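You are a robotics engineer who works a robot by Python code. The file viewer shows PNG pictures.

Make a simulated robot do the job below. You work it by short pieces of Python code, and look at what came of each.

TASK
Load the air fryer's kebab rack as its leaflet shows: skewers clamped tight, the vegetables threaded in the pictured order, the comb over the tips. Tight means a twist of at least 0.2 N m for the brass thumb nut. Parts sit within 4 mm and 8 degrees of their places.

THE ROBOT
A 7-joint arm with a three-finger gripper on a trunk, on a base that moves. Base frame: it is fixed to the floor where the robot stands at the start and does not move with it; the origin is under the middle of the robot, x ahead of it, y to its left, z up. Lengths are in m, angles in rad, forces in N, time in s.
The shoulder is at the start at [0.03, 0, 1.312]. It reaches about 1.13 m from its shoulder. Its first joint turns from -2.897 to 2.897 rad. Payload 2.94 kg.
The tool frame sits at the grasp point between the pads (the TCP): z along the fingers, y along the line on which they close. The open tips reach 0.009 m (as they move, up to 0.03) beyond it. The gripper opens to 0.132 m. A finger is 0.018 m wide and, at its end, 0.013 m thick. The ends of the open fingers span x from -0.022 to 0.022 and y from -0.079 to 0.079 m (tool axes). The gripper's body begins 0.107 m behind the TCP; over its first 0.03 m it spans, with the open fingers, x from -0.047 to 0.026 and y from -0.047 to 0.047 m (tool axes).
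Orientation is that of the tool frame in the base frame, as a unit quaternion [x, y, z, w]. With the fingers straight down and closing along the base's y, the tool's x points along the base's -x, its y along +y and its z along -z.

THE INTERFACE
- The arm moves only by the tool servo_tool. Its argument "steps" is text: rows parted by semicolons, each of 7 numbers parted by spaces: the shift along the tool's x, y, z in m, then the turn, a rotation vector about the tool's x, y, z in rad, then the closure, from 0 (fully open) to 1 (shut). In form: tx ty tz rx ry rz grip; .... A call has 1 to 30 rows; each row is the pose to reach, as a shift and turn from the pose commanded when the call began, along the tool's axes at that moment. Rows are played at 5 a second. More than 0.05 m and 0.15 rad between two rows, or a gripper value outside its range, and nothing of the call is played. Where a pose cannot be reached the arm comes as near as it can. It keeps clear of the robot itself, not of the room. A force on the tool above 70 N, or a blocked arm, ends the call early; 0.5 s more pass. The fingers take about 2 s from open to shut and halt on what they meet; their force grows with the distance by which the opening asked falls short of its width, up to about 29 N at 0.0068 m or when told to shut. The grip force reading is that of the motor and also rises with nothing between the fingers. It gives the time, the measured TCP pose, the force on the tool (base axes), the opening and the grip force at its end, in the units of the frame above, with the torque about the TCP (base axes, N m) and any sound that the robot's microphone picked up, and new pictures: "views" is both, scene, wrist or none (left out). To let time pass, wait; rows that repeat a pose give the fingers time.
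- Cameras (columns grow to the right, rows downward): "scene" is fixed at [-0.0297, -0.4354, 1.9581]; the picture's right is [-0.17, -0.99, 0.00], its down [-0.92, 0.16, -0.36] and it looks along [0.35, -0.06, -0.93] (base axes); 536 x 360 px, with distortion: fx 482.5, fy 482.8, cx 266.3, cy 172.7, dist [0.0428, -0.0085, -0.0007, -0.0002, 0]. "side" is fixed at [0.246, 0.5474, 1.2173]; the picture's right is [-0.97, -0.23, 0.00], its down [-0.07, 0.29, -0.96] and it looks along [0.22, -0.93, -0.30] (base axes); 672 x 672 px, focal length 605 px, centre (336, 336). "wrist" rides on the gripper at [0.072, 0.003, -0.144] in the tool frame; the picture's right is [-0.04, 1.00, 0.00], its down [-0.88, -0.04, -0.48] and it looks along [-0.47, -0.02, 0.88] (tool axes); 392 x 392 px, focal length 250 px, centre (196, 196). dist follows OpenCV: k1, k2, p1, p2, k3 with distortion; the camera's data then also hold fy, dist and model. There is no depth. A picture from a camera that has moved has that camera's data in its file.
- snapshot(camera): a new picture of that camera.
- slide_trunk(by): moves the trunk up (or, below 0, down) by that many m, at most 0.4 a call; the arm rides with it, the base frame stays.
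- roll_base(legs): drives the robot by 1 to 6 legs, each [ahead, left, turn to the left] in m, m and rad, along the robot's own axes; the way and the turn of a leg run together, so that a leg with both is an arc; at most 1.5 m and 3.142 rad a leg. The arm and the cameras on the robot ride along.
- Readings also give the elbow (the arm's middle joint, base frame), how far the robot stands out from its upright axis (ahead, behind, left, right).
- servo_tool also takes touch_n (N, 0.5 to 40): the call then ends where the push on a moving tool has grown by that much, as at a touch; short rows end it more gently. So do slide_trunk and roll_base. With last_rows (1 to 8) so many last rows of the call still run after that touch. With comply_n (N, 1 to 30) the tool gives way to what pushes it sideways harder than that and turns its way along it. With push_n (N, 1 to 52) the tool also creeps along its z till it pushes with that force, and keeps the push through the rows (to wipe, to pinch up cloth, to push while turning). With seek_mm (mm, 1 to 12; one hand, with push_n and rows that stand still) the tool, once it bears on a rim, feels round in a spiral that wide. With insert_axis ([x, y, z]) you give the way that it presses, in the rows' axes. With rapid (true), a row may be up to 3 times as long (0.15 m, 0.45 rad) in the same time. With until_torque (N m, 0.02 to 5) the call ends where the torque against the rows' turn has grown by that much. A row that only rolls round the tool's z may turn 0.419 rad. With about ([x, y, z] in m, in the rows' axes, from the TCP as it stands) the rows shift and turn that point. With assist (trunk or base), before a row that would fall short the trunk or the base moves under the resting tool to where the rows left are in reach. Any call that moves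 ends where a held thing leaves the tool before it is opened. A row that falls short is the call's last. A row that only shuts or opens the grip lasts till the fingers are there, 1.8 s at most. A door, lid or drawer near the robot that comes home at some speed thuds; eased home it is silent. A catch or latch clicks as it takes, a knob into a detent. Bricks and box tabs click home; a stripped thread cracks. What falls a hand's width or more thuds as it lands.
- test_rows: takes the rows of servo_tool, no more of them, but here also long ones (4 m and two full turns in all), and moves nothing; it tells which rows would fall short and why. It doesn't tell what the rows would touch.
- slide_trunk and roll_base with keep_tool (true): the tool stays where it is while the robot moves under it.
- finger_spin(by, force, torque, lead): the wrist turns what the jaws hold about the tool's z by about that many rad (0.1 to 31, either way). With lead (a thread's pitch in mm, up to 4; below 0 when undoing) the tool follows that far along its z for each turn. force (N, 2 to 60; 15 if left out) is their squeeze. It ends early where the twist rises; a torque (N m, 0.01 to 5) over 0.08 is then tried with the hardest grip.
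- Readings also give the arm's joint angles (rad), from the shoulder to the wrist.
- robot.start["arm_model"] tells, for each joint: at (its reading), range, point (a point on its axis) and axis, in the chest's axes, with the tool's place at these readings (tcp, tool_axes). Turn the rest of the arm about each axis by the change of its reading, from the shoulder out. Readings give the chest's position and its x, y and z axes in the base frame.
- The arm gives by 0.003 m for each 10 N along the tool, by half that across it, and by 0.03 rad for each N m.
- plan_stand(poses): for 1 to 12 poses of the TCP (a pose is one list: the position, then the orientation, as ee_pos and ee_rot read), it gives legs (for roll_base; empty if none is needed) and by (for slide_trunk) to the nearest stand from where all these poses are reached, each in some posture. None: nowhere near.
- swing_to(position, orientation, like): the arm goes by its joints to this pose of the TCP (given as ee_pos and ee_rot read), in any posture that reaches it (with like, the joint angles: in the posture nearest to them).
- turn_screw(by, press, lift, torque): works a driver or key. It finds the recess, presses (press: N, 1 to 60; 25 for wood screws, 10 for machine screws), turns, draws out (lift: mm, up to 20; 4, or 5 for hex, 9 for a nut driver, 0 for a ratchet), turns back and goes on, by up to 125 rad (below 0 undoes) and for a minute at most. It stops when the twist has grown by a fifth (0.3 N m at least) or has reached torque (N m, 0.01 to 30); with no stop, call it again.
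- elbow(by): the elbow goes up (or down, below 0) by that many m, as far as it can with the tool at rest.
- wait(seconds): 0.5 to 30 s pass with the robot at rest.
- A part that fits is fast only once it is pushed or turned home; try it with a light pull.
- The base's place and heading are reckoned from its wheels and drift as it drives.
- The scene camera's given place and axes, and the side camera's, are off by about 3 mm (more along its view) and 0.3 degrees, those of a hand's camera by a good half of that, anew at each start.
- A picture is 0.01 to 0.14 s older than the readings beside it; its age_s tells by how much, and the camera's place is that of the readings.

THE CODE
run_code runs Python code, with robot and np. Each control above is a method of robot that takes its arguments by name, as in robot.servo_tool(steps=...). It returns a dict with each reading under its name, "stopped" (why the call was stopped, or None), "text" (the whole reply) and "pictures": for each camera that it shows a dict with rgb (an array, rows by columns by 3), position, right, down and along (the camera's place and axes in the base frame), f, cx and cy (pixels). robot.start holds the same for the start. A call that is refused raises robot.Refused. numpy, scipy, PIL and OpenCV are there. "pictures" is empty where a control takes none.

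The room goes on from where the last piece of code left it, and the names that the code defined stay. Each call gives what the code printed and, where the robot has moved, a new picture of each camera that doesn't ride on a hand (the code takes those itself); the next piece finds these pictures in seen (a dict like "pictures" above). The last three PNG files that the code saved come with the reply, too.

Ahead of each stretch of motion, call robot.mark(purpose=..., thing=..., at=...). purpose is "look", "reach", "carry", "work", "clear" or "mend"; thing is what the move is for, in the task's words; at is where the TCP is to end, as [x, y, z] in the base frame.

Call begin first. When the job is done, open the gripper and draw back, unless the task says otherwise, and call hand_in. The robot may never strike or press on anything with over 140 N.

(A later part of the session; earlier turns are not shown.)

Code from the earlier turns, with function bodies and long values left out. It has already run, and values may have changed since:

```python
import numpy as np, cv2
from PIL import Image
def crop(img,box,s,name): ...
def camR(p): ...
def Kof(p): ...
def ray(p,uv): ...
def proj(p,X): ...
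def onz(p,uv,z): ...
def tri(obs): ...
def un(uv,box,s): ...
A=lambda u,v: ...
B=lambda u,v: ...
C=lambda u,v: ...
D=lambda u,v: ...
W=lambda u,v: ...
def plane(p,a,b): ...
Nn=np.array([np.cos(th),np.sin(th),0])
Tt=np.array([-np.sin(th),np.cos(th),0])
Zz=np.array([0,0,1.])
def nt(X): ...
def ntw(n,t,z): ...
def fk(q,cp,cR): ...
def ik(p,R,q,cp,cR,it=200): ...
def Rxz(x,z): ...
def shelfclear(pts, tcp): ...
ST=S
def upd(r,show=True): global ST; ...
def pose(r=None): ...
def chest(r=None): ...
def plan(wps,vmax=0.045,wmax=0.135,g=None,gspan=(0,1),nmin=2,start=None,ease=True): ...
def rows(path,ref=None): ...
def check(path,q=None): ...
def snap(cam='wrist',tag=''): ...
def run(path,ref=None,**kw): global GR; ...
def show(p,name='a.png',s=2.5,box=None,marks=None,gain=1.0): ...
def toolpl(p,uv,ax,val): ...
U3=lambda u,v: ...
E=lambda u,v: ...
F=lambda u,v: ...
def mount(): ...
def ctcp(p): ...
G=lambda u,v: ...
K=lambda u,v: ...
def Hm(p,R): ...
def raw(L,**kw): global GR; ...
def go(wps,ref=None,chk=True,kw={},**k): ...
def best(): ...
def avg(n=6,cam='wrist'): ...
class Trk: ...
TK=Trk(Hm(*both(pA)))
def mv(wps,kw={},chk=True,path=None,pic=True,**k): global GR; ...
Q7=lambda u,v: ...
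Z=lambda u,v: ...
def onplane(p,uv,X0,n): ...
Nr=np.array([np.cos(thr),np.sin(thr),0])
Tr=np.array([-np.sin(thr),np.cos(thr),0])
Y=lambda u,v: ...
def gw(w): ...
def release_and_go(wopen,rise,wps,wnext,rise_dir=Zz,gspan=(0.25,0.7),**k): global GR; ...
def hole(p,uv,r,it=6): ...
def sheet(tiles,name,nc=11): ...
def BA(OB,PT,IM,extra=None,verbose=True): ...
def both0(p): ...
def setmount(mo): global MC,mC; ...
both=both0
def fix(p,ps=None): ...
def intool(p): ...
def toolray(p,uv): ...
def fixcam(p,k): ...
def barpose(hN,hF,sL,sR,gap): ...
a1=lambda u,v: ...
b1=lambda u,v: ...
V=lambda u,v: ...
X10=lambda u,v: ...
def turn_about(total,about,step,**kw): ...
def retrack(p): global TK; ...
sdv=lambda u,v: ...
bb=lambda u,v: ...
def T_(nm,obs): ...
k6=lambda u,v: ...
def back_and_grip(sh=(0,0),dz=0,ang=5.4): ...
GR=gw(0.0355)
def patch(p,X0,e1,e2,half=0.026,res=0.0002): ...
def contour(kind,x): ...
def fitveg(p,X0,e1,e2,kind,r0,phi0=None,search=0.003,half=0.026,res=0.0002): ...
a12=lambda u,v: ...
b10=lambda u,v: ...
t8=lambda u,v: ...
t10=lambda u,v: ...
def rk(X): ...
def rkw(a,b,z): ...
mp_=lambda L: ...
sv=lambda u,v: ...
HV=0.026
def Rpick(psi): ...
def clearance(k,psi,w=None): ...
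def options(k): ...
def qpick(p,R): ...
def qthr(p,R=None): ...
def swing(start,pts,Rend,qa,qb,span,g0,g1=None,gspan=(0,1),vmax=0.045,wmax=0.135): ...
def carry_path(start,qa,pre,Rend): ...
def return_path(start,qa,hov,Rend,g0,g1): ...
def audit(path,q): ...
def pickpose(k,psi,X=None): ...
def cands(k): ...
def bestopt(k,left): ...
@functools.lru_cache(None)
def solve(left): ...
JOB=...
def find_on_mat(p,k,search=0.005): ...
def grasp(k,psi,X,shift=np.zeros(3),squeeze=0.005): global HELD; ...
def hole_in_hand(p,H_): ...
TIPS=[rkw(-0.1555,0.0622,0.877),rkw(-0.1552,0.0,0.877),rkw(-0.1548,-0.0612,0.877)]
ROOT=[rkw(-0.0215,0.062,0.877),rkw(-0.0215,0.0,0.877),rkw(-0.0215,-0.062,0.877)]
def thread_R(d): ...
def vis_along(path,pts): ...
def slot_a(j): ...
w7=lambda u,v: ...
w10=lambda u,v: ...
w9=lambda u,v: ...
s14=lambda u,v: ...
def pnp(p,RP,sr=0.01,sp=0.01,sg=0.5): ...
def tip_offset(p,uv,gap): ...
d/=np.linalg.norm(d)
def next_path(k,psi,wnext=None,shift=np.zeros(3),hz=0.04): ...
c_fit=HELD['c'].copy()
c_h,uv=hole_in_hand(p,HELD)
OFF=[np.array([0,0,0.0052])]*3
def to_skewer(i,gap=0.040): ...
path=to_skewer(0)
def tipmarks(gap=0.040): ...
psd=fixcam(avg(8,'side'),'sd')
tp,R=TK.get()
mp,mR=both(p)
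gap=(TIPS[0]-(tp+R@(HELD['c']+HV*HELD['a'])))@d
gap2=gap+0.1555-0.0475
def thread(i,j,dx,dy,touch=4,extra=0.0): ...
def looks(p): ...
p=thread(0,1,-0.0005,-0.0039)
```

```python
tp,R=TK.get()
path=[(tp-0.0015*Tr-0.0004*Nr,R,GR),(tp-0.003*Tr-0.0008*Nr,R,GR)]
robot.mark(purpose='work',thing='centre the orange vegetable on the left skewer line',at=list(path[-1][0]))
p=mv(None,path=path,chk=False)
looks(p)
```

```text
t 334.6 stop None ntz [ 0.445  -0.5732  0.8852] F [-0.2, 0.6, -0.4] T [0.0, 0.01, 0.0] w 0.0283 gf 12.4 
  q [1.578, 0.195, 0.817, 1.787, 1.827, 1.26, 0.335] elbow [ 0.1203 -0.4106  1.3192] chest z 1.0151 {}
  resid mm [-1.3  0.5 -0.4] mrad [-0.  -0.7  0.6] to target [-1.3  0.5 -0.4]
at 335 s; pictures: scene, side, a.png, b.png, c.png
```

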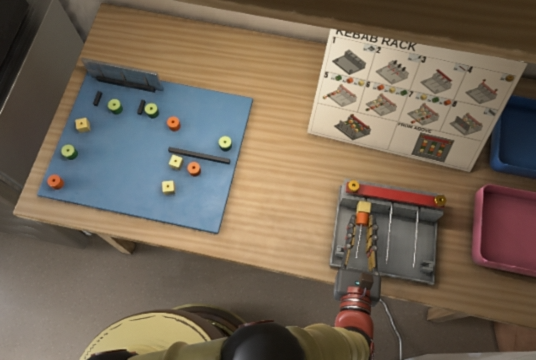

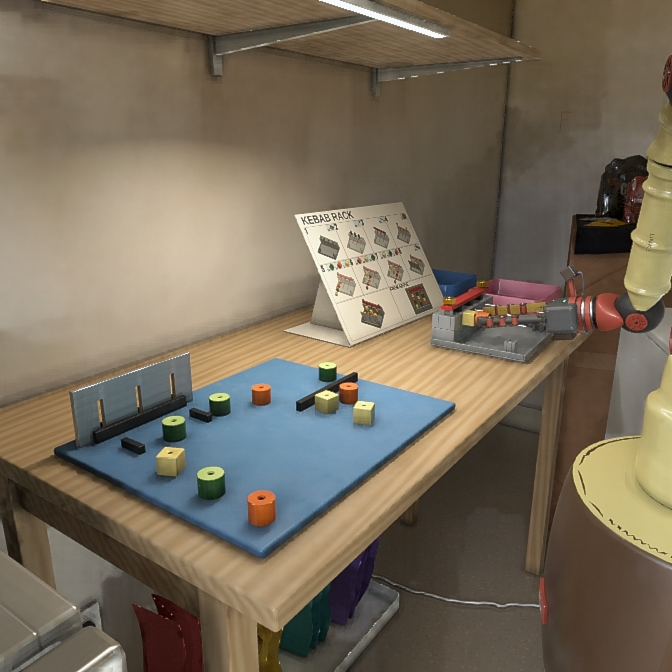

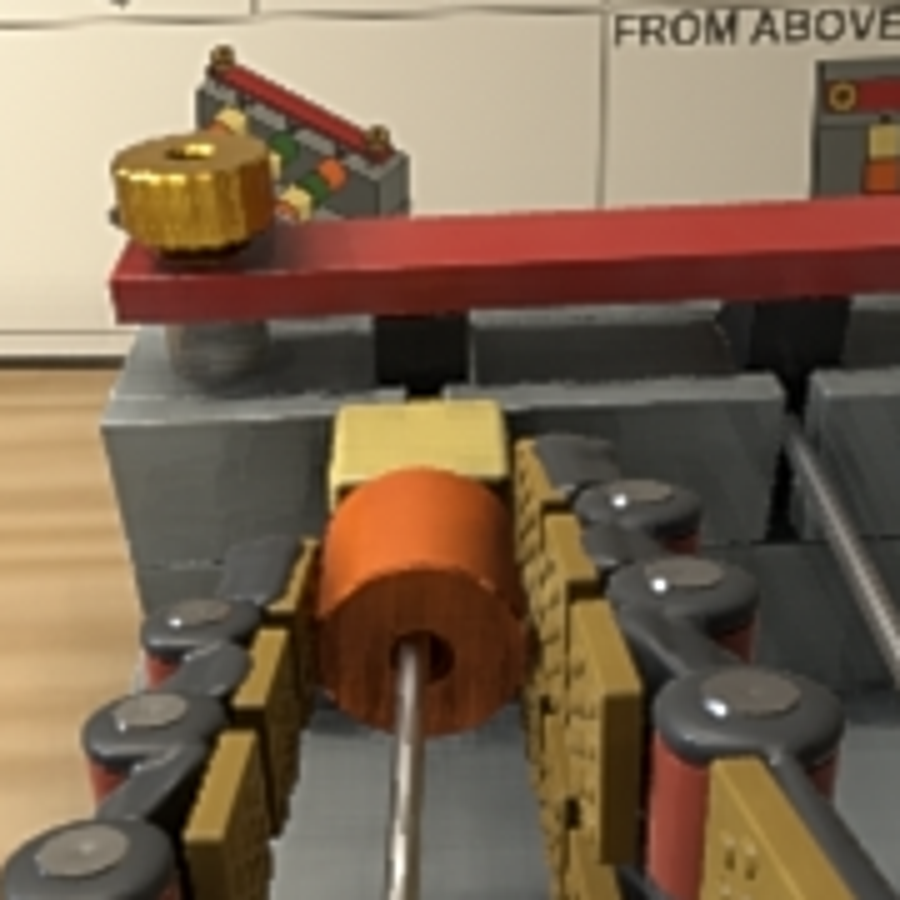

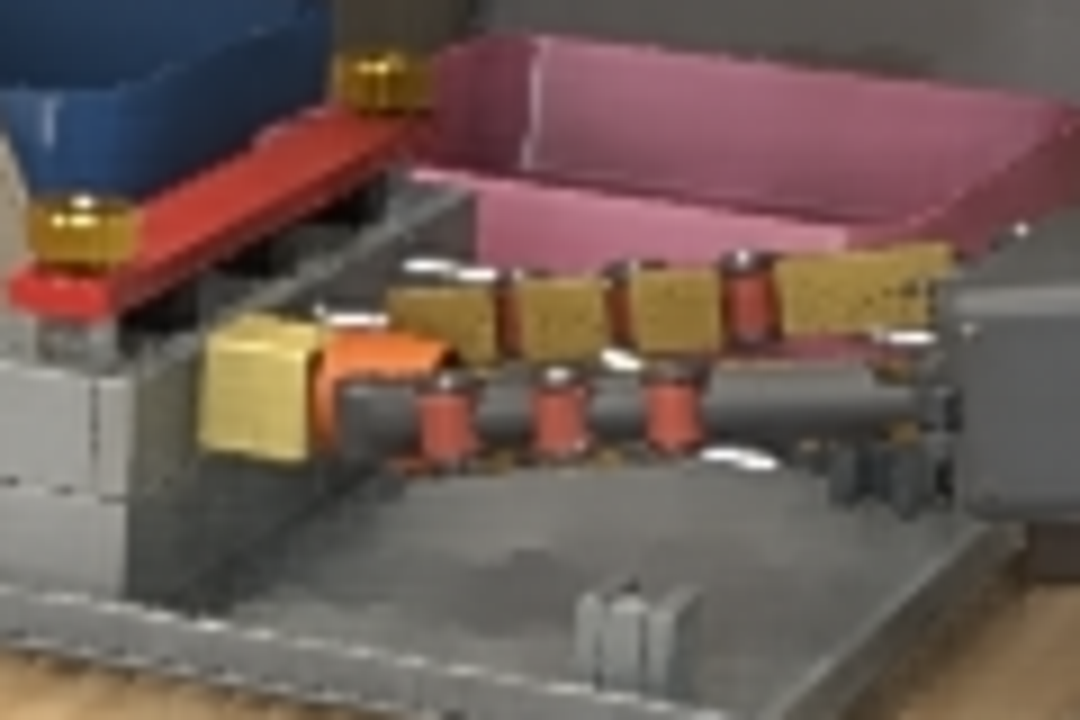

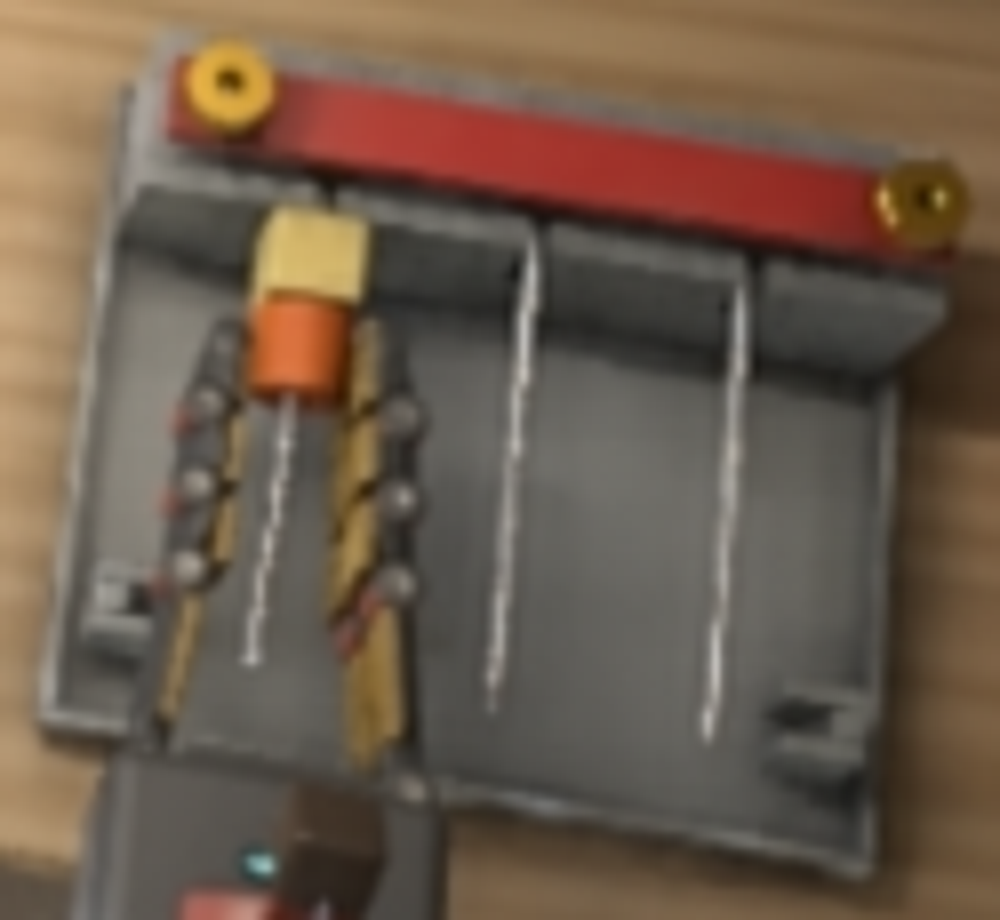

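```python
IV=2;k,psi=JOB[IV]
path=next_path(k,psi)
Q=audit(path,ST['joint angles'])
for (p_,R_,g_) in path[::3]+path[-1:]: print(nt(p_).round(3),(R_[:,2]@np.array([Nn,Tt,Zz]).T).round(2),round(g_,3))
tr=robot.test_rows(steps=rows(path,TK.get()))['text'];print(tr)
if tr.startswith('every row'):
    robot.mark(purpose='reach',thing='green vegetable',at=list(path[-1][0]))
    p=mv(None,path=path,chk=False)
    show(p,'a.png',2.5)
    X,ph,vis=find_on_mat(p,k);Image.fromarray(vis).save('b.png')
    psc=fixcam(avg(8,'scene'),'sc');show(psc,'c.png',8,box=(325,175,450,290))
```

```text
rows 27 shelf 0.14 ikerr 0.0 qend [ 0.41  0.05  0.59  1.61 -0.1   0.7   0.38] maxdq [0.07 0.04 0.05 0.05 0.15 0.08 0.07]
  wrist dist min 0.438 wrist z min 0.942 qmin [ 0.41  0.04  0.45  1.46 -0.1   0.7   0.33] qmax [1.61 0.21 0.81 1.81 1.83 1.32 0.6 ]
  low z [0.858 0.879 0.909 0.916 0.923 0.929 0.935 0.94  0.945 0.949 0.951 0.952 0.953 0.953 0.953 0.951 0.949 0.946 0.942 0.937 0.93  0.923 0.916 0.909 0.901 0.882
 0.869]
[ 0.446 -0.573  0.886] [ 0.98  0.02 -0.21] 0.711
[ 0.435 -0.57   0.944] [ 0.95  0.17 -0.27] 0.711
[ 0.453 -0.538  0.965] [ 0.8   0.43 -0.41] 0.711
[ 0.483 -0.484  0.98 ] [ 0.58  0.58 -0.57] 0.706
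[ 0.515 -0.424  0.988] [ 0.35  0.6  -0.72] 0.696
[ 0.541 -0.373  0.989] [ 0.16  0.5  -0.85] 0.686
[ 0.57  -0.324  0.98 ] [ 0.06  0.32 -0.94] 0.676
[ 0.595 -0.276  0.963] [ 0.07  0.12 -0.99] 0.675
[ 0.604 -0.234  0.941] [ 0.17 -0.05 -0.98] 0.675
[ 0.604 -0.208  0.909] [ 0.2  -0.07 -0.98] 0.675
every row is in reach
t 341.1 stop None ntz [ 0.6039 -0.2073  0.9091] F [1.3, -0.6, -0.2] T [0.02, -0.01, -0.01] w 0.0419 gf 0.0 
  q [0.407, 0.033, 0.581, 1.623, -0.098, 0.705, 0.377] elbow [ 0.2006 -0.1782  1.3964] chest z 1.0156 {}
  resid mm [-0.9  0.6  0.8] mrad [-1.2  2.6  4.6] to target [-0.9  0.6  0.8]
  found g_4 [ 0.608  -0.2085  0.858 ] moved [-0.5  1.3  0. ] dia 0.0306 ang
at 341 s; pictures: scene, side, a.png, b.png, c.png
```

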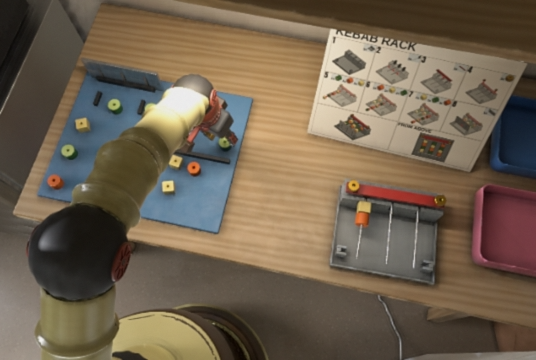

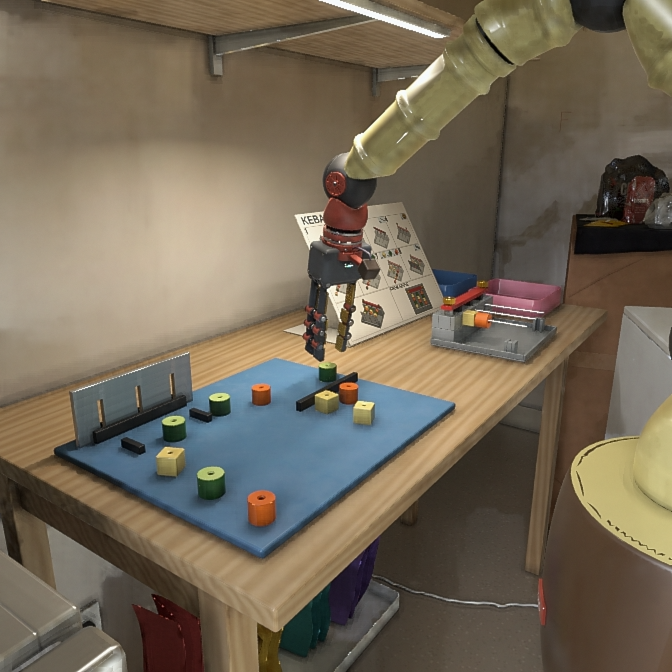

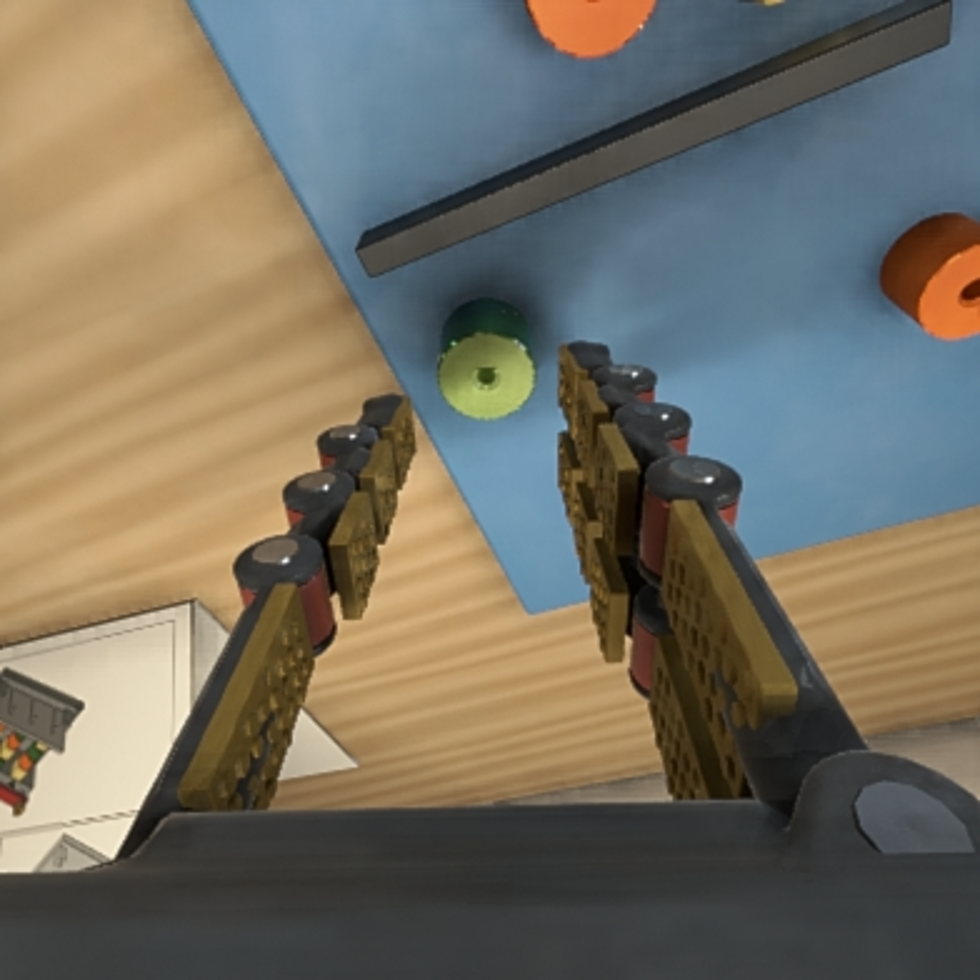

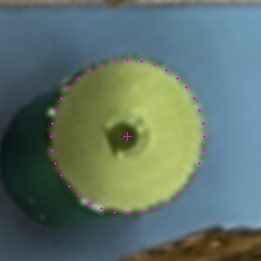

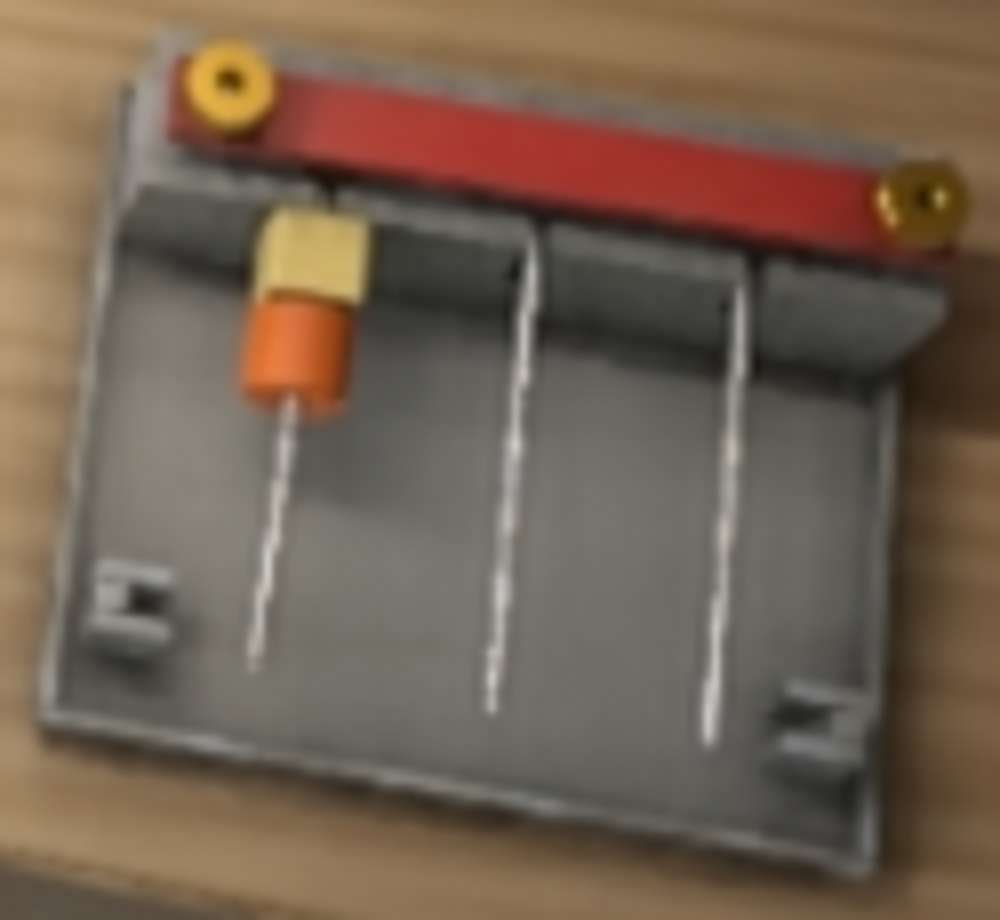

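```python
NAMES=dict(y='yellow',o='orange',g='green')
def do_grasp(k,psi,X,shift=np.zeros(3)):
    pp,Rp=pickpose(k,np.radians(psi),X)
    robot.mark(purpose='reach',thing=NAMES[k[0]]+' vegetable',at=list(pp+shift))
    p,vis=grasp(k,psi,X,shift)
    c_fit=HELD['c'].copy();c_h,uv=hole_in_hand(p,HELD);print('fit',c_fit,'hole',c_h)
    HELD['c_fit']=c_fit;HELD['c_h']=c_h
    HELD['c']=(c_fit+c_h)/2 if np.linalg.norm(c_fit-c_h)<0.0012 else c_h
    Image.fromarray(vis).save('b.png')
    show(intool(p),'a.png',7,box=(140,70,280,210),marks=np.array([c_h,c_fit]))
    return p
p=do_grasp(k,psi,X)
```

```text
t 343.8 stop None ntz [ 0.6038 -0.2064  0.8698] F [0.1, 0.1, 0.1] T [0.01, 0.0, -0.01] w 0.0304 gf 16.3 
  q [0.403, 0.065, 0.623, 1.632, -0.11, 0.618, 0.405] elbow [ 0.2147 -0.1781  1.3837] chest z 1.0156 {}
  resid mm [-0.5  1.3  0.6] mrad [ 1.1 -3.2 -4.7] to target [-0.5  1.3  0.6]
  in hand: top centre [-0.002   0.0004  0.0117] axis [ 0.2094 -0.0014  0.9778] dia 0.03 ph 0.025
fit [-0.002   0.0004  0.0117] hole [-0.0027  0.0002  0.0119]
at 344 s; pictures: scene, side, b.png, a.png
```

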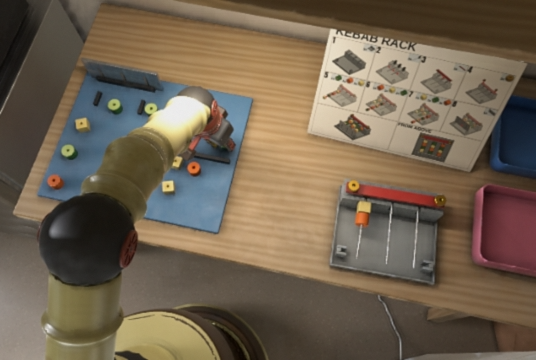

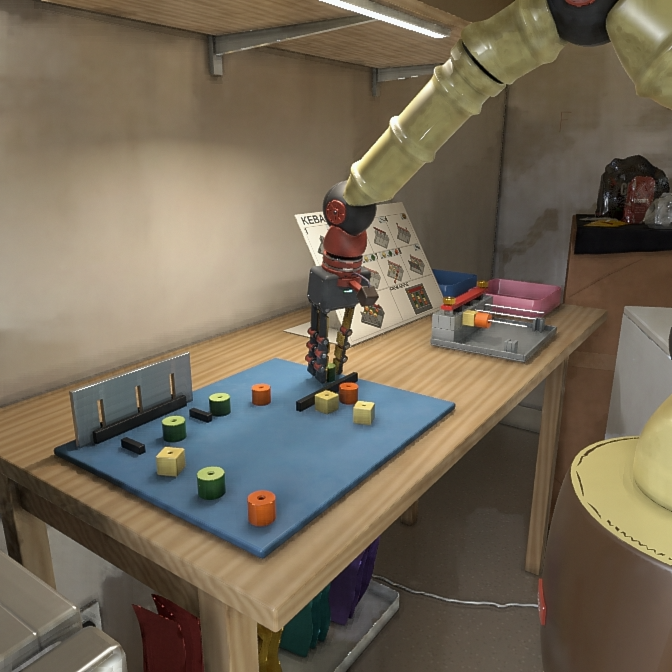

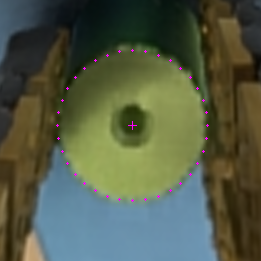

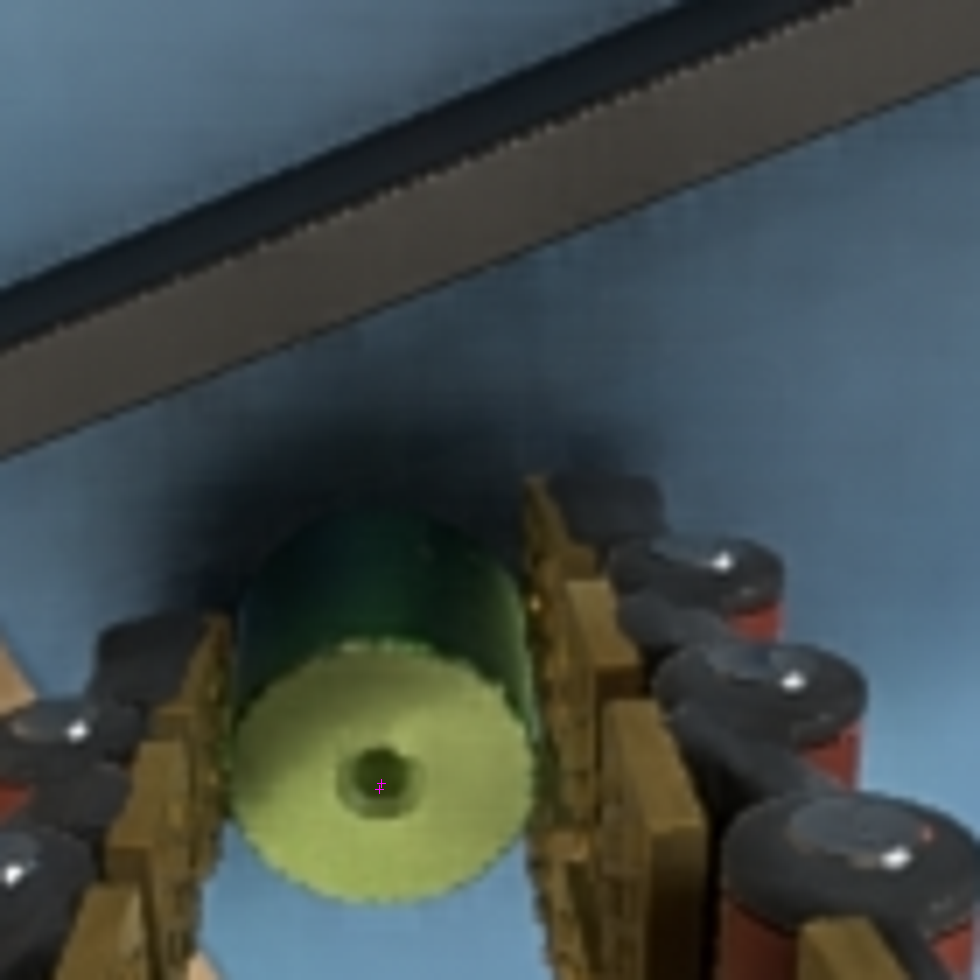

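```python
def carry_path(start,qa,pre,Rend,d=Nr):
    p0=start[0];a=nt(p0);pb=pre-0.012*d;b=nt(pb)
    pts=[p0+[0,0,0.05],ntw(0.5*a[0]+0.22,0.55*a[1]+0.45*b[1],0.985),pb+0.05*Tr+0.014*Nr+[0,0,0.05],pb]
    path=swing(start,pts,Rend,qa,qthr(pb,Rend),(0.8,3.3),GR)
    return path+[(pre-0.005*d,Rend,GR),(pre,Rend,GR)]
GAP=0.035
def to_skewer(i,gap=GAP):
    d=ROOT[i]-TIPS[i];d/=np.linalg.norm(d);R=thread_R(d)
    pre=TIPS[i]+OFF[i]-gap*d-R@(HELD['c']+HV*HELD['a'])
    return carry_path(TK.get(),np.array(ST['joint angles']),pre,R,d)
def carry(i):
    path=to_skewer(i)
    Q=audit(path,ST['joint angles'])
    tr=robot.test_rows(steps=rows(path,TK.get()))['text'];print(tr)
    if not tr.startswith('every row'):return None
    robot.mark(purpose='carry',thing='%s vegetable to the %s skewer'%(NAMES[HELD['k'][0]],['left','middle','right'][i]),at=list(path[-1][0]))
    p=mv(None,path=path,chk=False)
    tp,R=TK.get();mp,mR=both(p)
    for nm,(t_,R_) in dict(tk=(tp,R),meas=(mp,mR)).items():
        cl=t_+R_@(HELD['c']+HV*HELD['a']);print(nm,rk(cl),'axis',rk(R_@HELD['a']+rkw(0,0,0)))
    print([np.round((u+.5-np.array([145,85]))*9-.5,1) for u in proj(intool(p),tipmarks(GAP))])
    show(intool(p),'a.png',9,box=(145,85,245,205),marks=tipmarks(GAP))
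    psd=fixcam(avg(8,'side'),'sd');show(psd,'b.png',12,box=(490,290,580,350))
    return p
OFF=[np.array([0,0,0.0048])+0.0018*Tr,np.array([0,0,0.0048])+0.0005*Tr,np.array([0,0,0.0048])+0.0005*Tr]
p=carry(0)
```

```text
rows 29 shelf 0.14 ikerr 0.0 qend [1.91 0.18 0.82 1.84 1.52 1.37 0.31] maxdq [0.08 0.09 0.04 0.09 0.11 0.1  0.05]
  wrist dist min 0.379 wrist z min 0.943 qmin [ 0.41  0.02  0.45  1.48 -0.1   0.66  0.31] qmax [1.94 0.18 0.82 1.97 1.52 1.38 0.64]
  low z [0.852 0.88  0.891 0.902 0.912 0.921 0.93  0.937 0.943 0.947 0.95  0.95  0.95  0.948 0.946 0.944 0.94  0.937 0.933 0.929 0.924 0.919 0.913 0.908 0.897 0.87
 0.859 0.859 0.859]
every row is in reach
t 350.6 stop None ntz [ 0.3054 -0.5731  0.8869] F [0.3, -0.2, -0.1] T [0.03, -0.02, -0.01] w 0.0304 gf 15.9 
  q [1.904, 0.159, 0.817, 1.864, 1.524, 1.36, 0.302] elbow [ 0.0371 -0.4149  1.328 ] chest z 1.014 {}
  resid mm [-1.6 -0.  -1. ] mrad [-3.6  5.2  1.1] to target [-1.6 -0.  -1. ]
tk [-0.1909  0.0641  0.8816] axis [ 1.     -0.0019 -0.0001]
meas [-0.1921  0.0641  0.8806] axis [ 1.     -0.0004 -0.0053]
[array([443.9, 875.8]), array([442.8, 487.6]), array([442.1, 276. ]), array([441.7, 119.9])]
at 351 s; pictures: scene, side, a.png, b.png
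```

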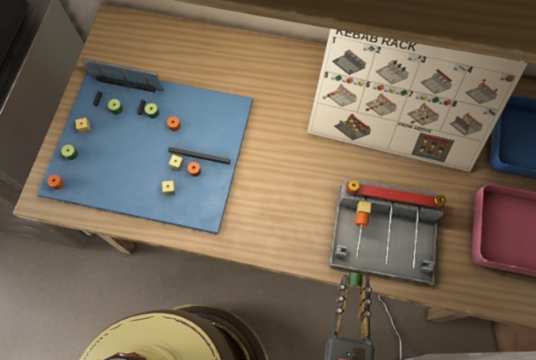

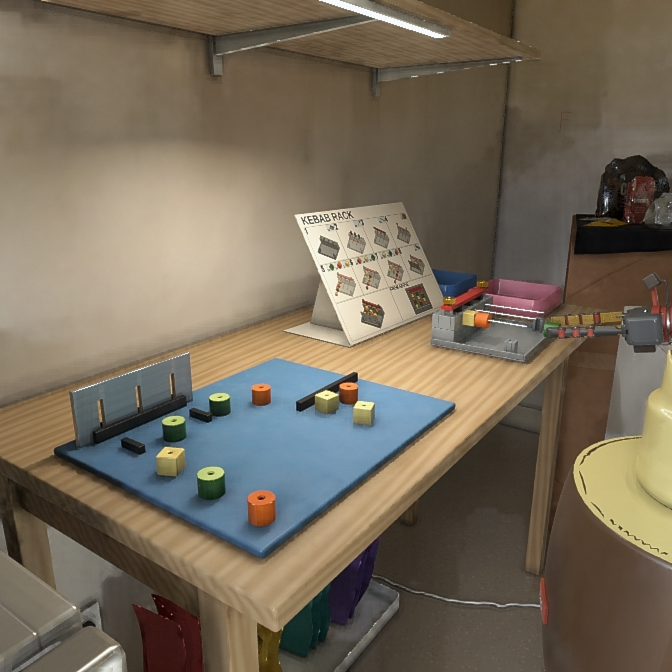

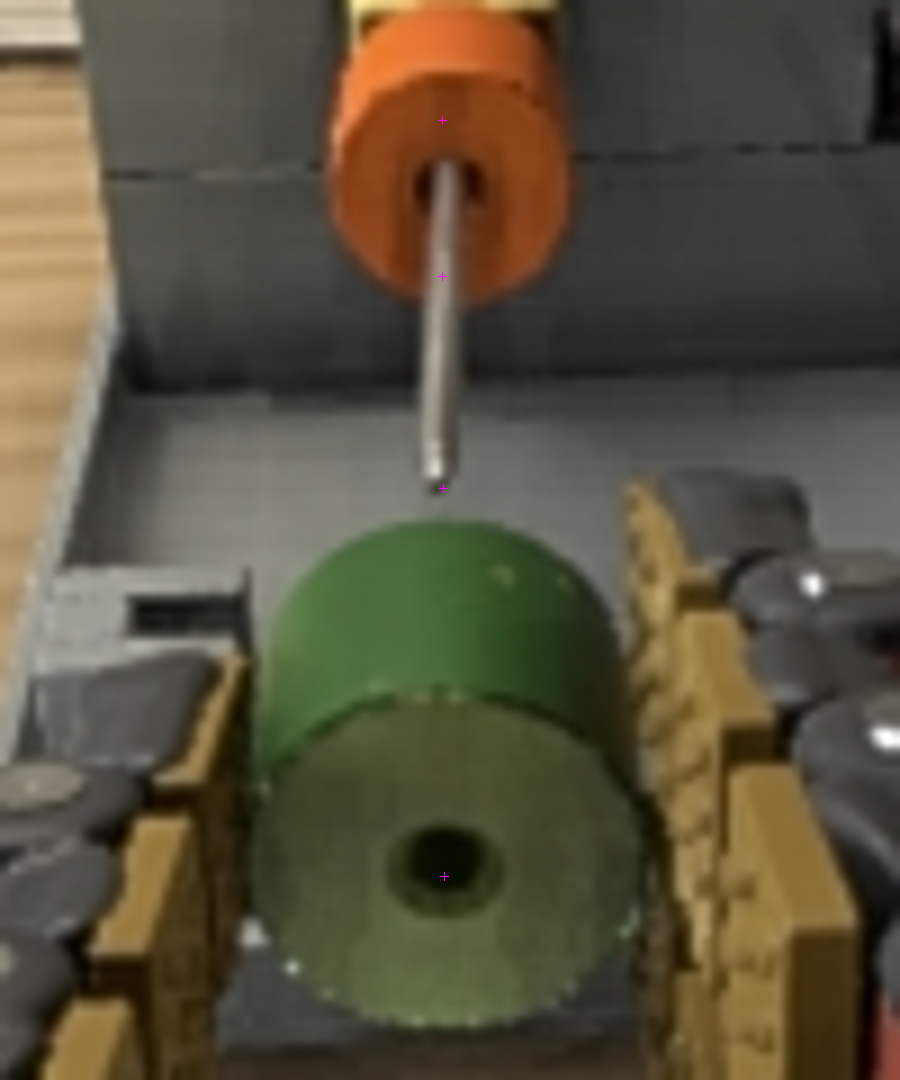

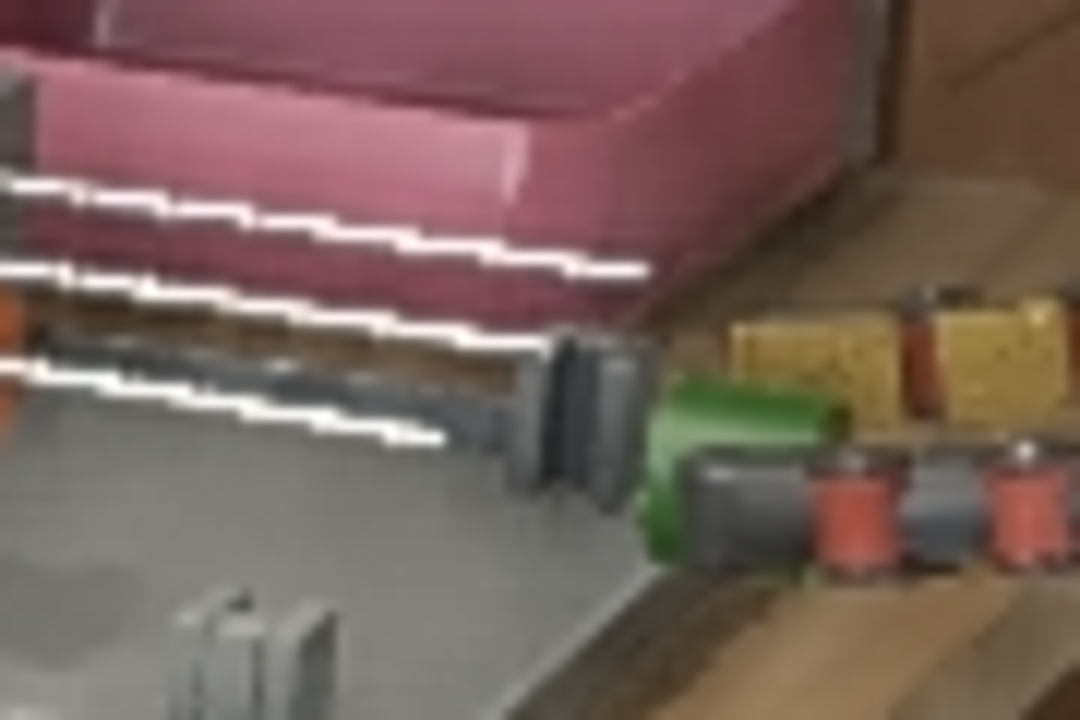

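```python
def thread(i,j,dx,dy,dy_end=None,touch=4,extra=0.0,dx_end=None):
    tp,R=TK.get();d=ROOT[i]-TIPS[i];d/=np.linalg.norm(d)
    dy_end=dy if dy_end is None else dy_end;dx_end=dx if dx_end is None else dx_end
    ex,ey=R@HELD['ex'],R@HELD['ey']
    a0=rk(tp+R@(HELD['c']+HV*HELD['a']))[0];gap=rk(TIPS[i])[0]-a0
    L=slot_a(j)+HV/2-0.0005+extra-a0
    s=[0.010,gap-0.012,gap-0.004,gap+0.001,gap+0.006,gap+0.012]
    n=max(1,int(np.ceil((L-0.005-s[-1])/0.012)));s+=list(np.linspace(s[-1],L-0.005,n+1)[1:])+[L-0.002,L]
    xs=[0,gap-0.012,gap+0.004,L]
    path=[(tp+x*d+ex*np.interp(x,xs,[0,dx,dx,dx_end])+ey*np.interp(x,xs,[0,dy,dy,dy_end]),R,GR) for x in s]
    robot.mark(purpose='work',thing='thread the %s vegetable on the %s skewer'%(NAMES[HELD['k'][0]],['left','middle','right'][i]),at=list(path[-1][0]))
    p=mv(None,path=path,kw=dict(touch_n=touch),chk=False)
    mp,mR=both(p);print('  rows',len(path),'centre tk',rk(TK.get()[0]+TK.get()[1]@(HELD['c']+HV/2*HELD['a'])),'meas',rk(mp+mR@(HELD['c']+HV/2*HELD['a'])),'slot',slot_a(j))
    return p
p=thread(0,2,0.0002,-0.0003,0.0016)
looks(p)
```

```text
t 356.2 stop None ntz [ 0.4193 -0.5738  0.8864] F [-0.1, -0.7, -0.2] T [-0.02, -0.01, -0.02] w 0.0304 gf 15.5 
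  q [1.635, 0.19, 0.81, 1.812, 1.775, 1.283, 0.326] elbow [ 0.1035 -0.4107  1.3214] chest z 1.0147 {}
  resid mm [-0.5 -0.9 -0.2] mrad [-0.5 -0.4  2.8] to target [-0.5 -0.9 -0.2]
  rows 14 centre tk [-0.0898  0.0622  0.8817] meas [-0.0903  0.0616  0.8815] slot -0.0892
at 356 s; pictures: scene, side, a.png, b.png, c.png
```

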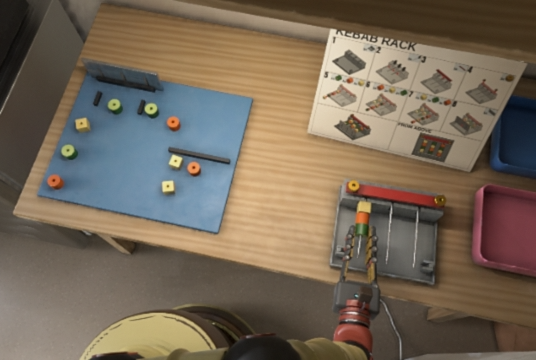

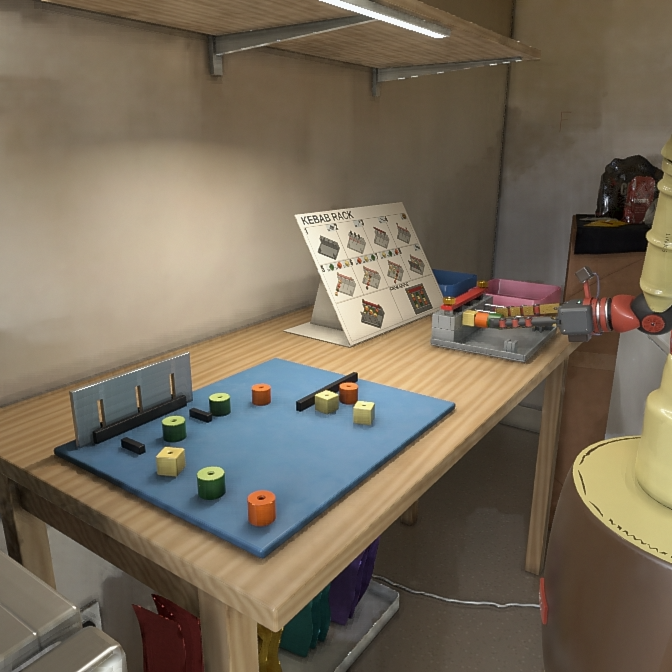

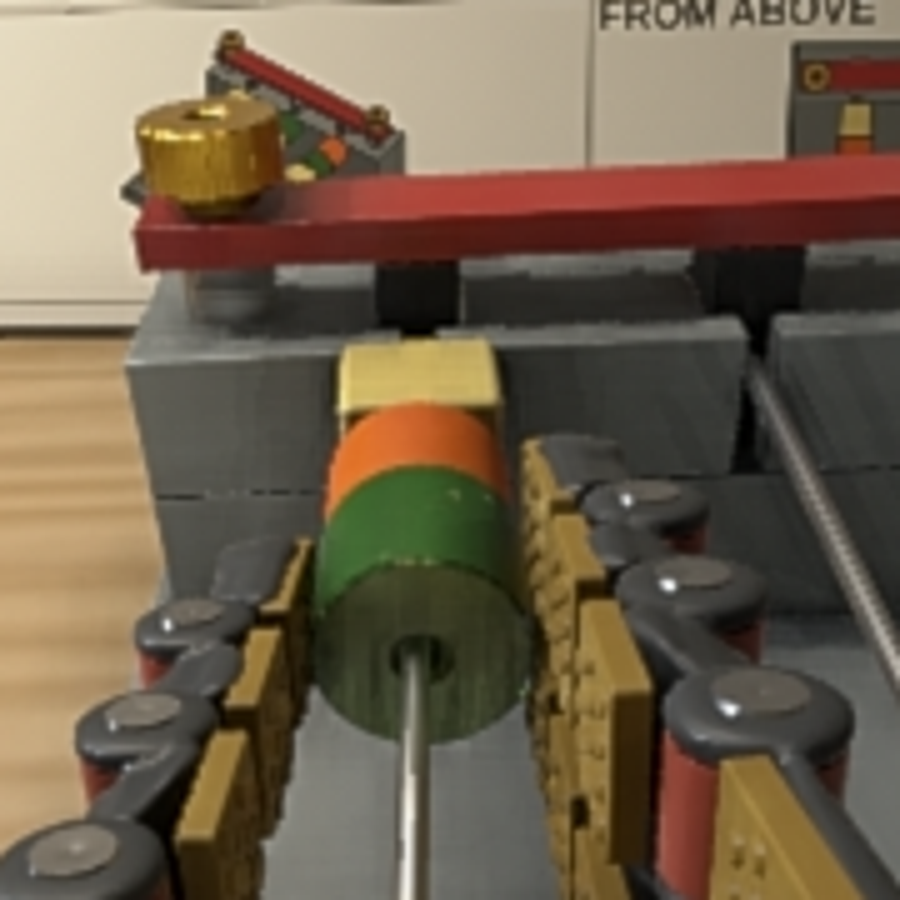

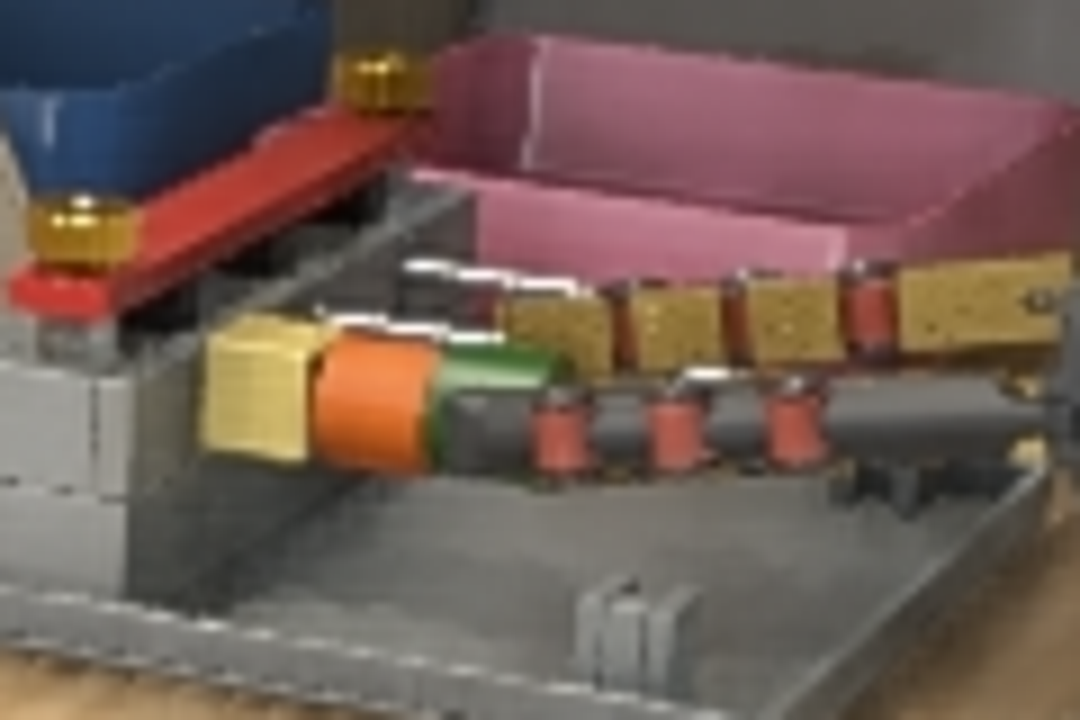

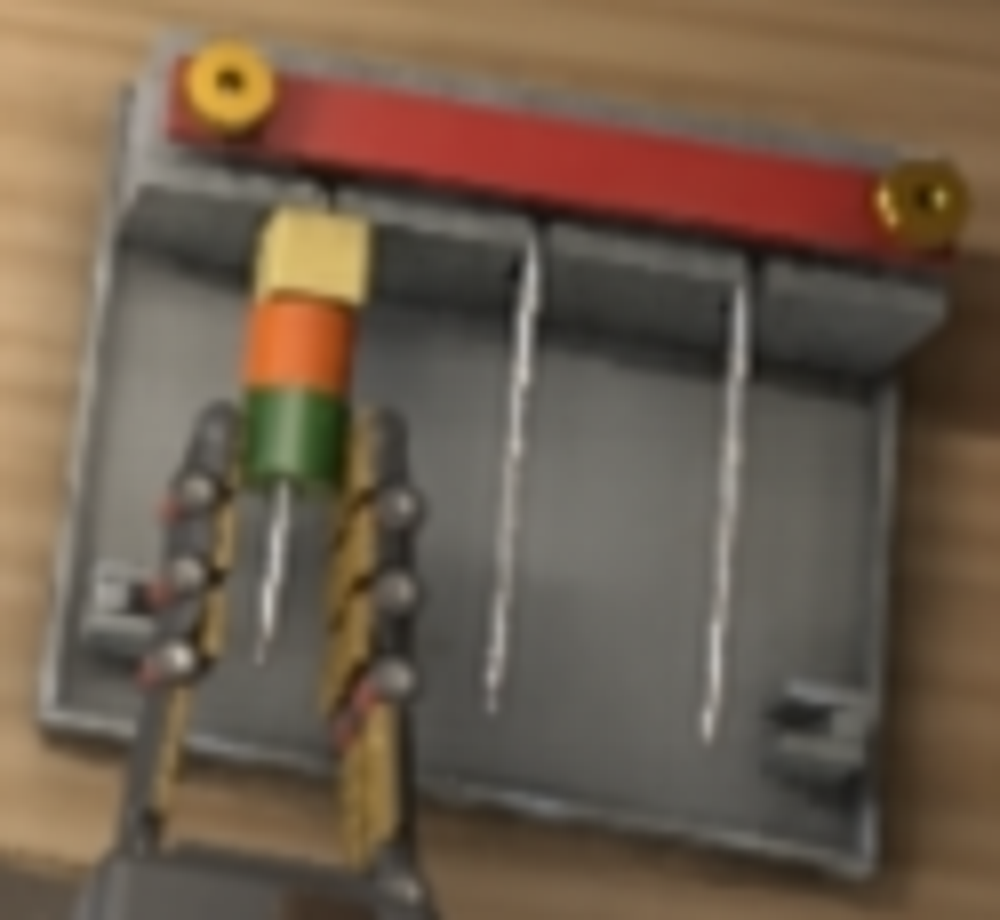

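```python
def go_next(iv,wnext=None,shift=np.zeros(3),hz=0.04):
    global IV,k,psi,X,ph
    IV=iv;k,psi=JOB[IV]
    path=next_path(k,psi,wnext,shift,hz)
    Q=audit(path,ST['joint angles'])
    tr=robot.test_rows(steps=rows(path,TK.get()))['text'];print(tr,'clear',clearance(k,np.radians(psi)))
    if not tr.startswith('every row'):return None
    robot.mark(purpose='reach',thing=NAMES[k[0]]+' vegetable',at=list(path[-1][0]))
    p=mv(None,path=path,chk=False)
    show(p,'a.png',2.5)
    X,ph,vis=find_on_mat(p,k);Image.fromarray(vis).save('b.png')
    psc=fixcam(avg(8,'scene'),'sc');show(psc,'c.png',8,box=(325,175,450,290))
    return p
p=go_next(3)
```

```text
rows 25 shelf 0.162 ikerr 0.0 qend [ 0.08 -0.12  0.55  1.88 -0.29  0.83  1.72] maxdq [0.11 0.04 0.05 0.05 0.16 0.09 0.1 ]
  wrist dist min 0.43 wrist z min 0.943 qmin [ 0.08 -0.14  0.42  1.61 -0.29  0.83  0.33] qmax [1.67 0.23 0.81 1.89 1.78 1.46 1.72]
  low z [0.859 0.88  0.909 0.915 0.921 0.925 0.93  0.934 0.937 0.94  0.942 0.944 0.945 0.945 0.945 0.944 0.942 0.939 0.936 0.929 0.921 0.912 0.903 0.882 0.869]
every row is in reach clear 0.014643327439014897
t 363.0 stop None ntz [ 0.4635 -0.0959  0.9086] F [0.1, 0.0, -0.2] T [0.03, 0.0, 0.01] w 0.0382 gf 0.0 
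  q [0.077, -0.124, 0.552, 1.89, -0.279, 0.838, 1.723] elbow [ 0.131  -0.1408  1.4246] chest z 1.0147 {}
  resid mm [-0.3  1.1  0.5] mrad [ 0.2  2.9 -2.1] to target [-0.3  1.1  0.5]
  found y_3 [ 0.4653 -0.1003  0.858 ] moved [0.1 0.9 0. ] dia 0.0259 ang 18.3
at 363 s; pictures: scene, side, a.png, b.png, c.png
```

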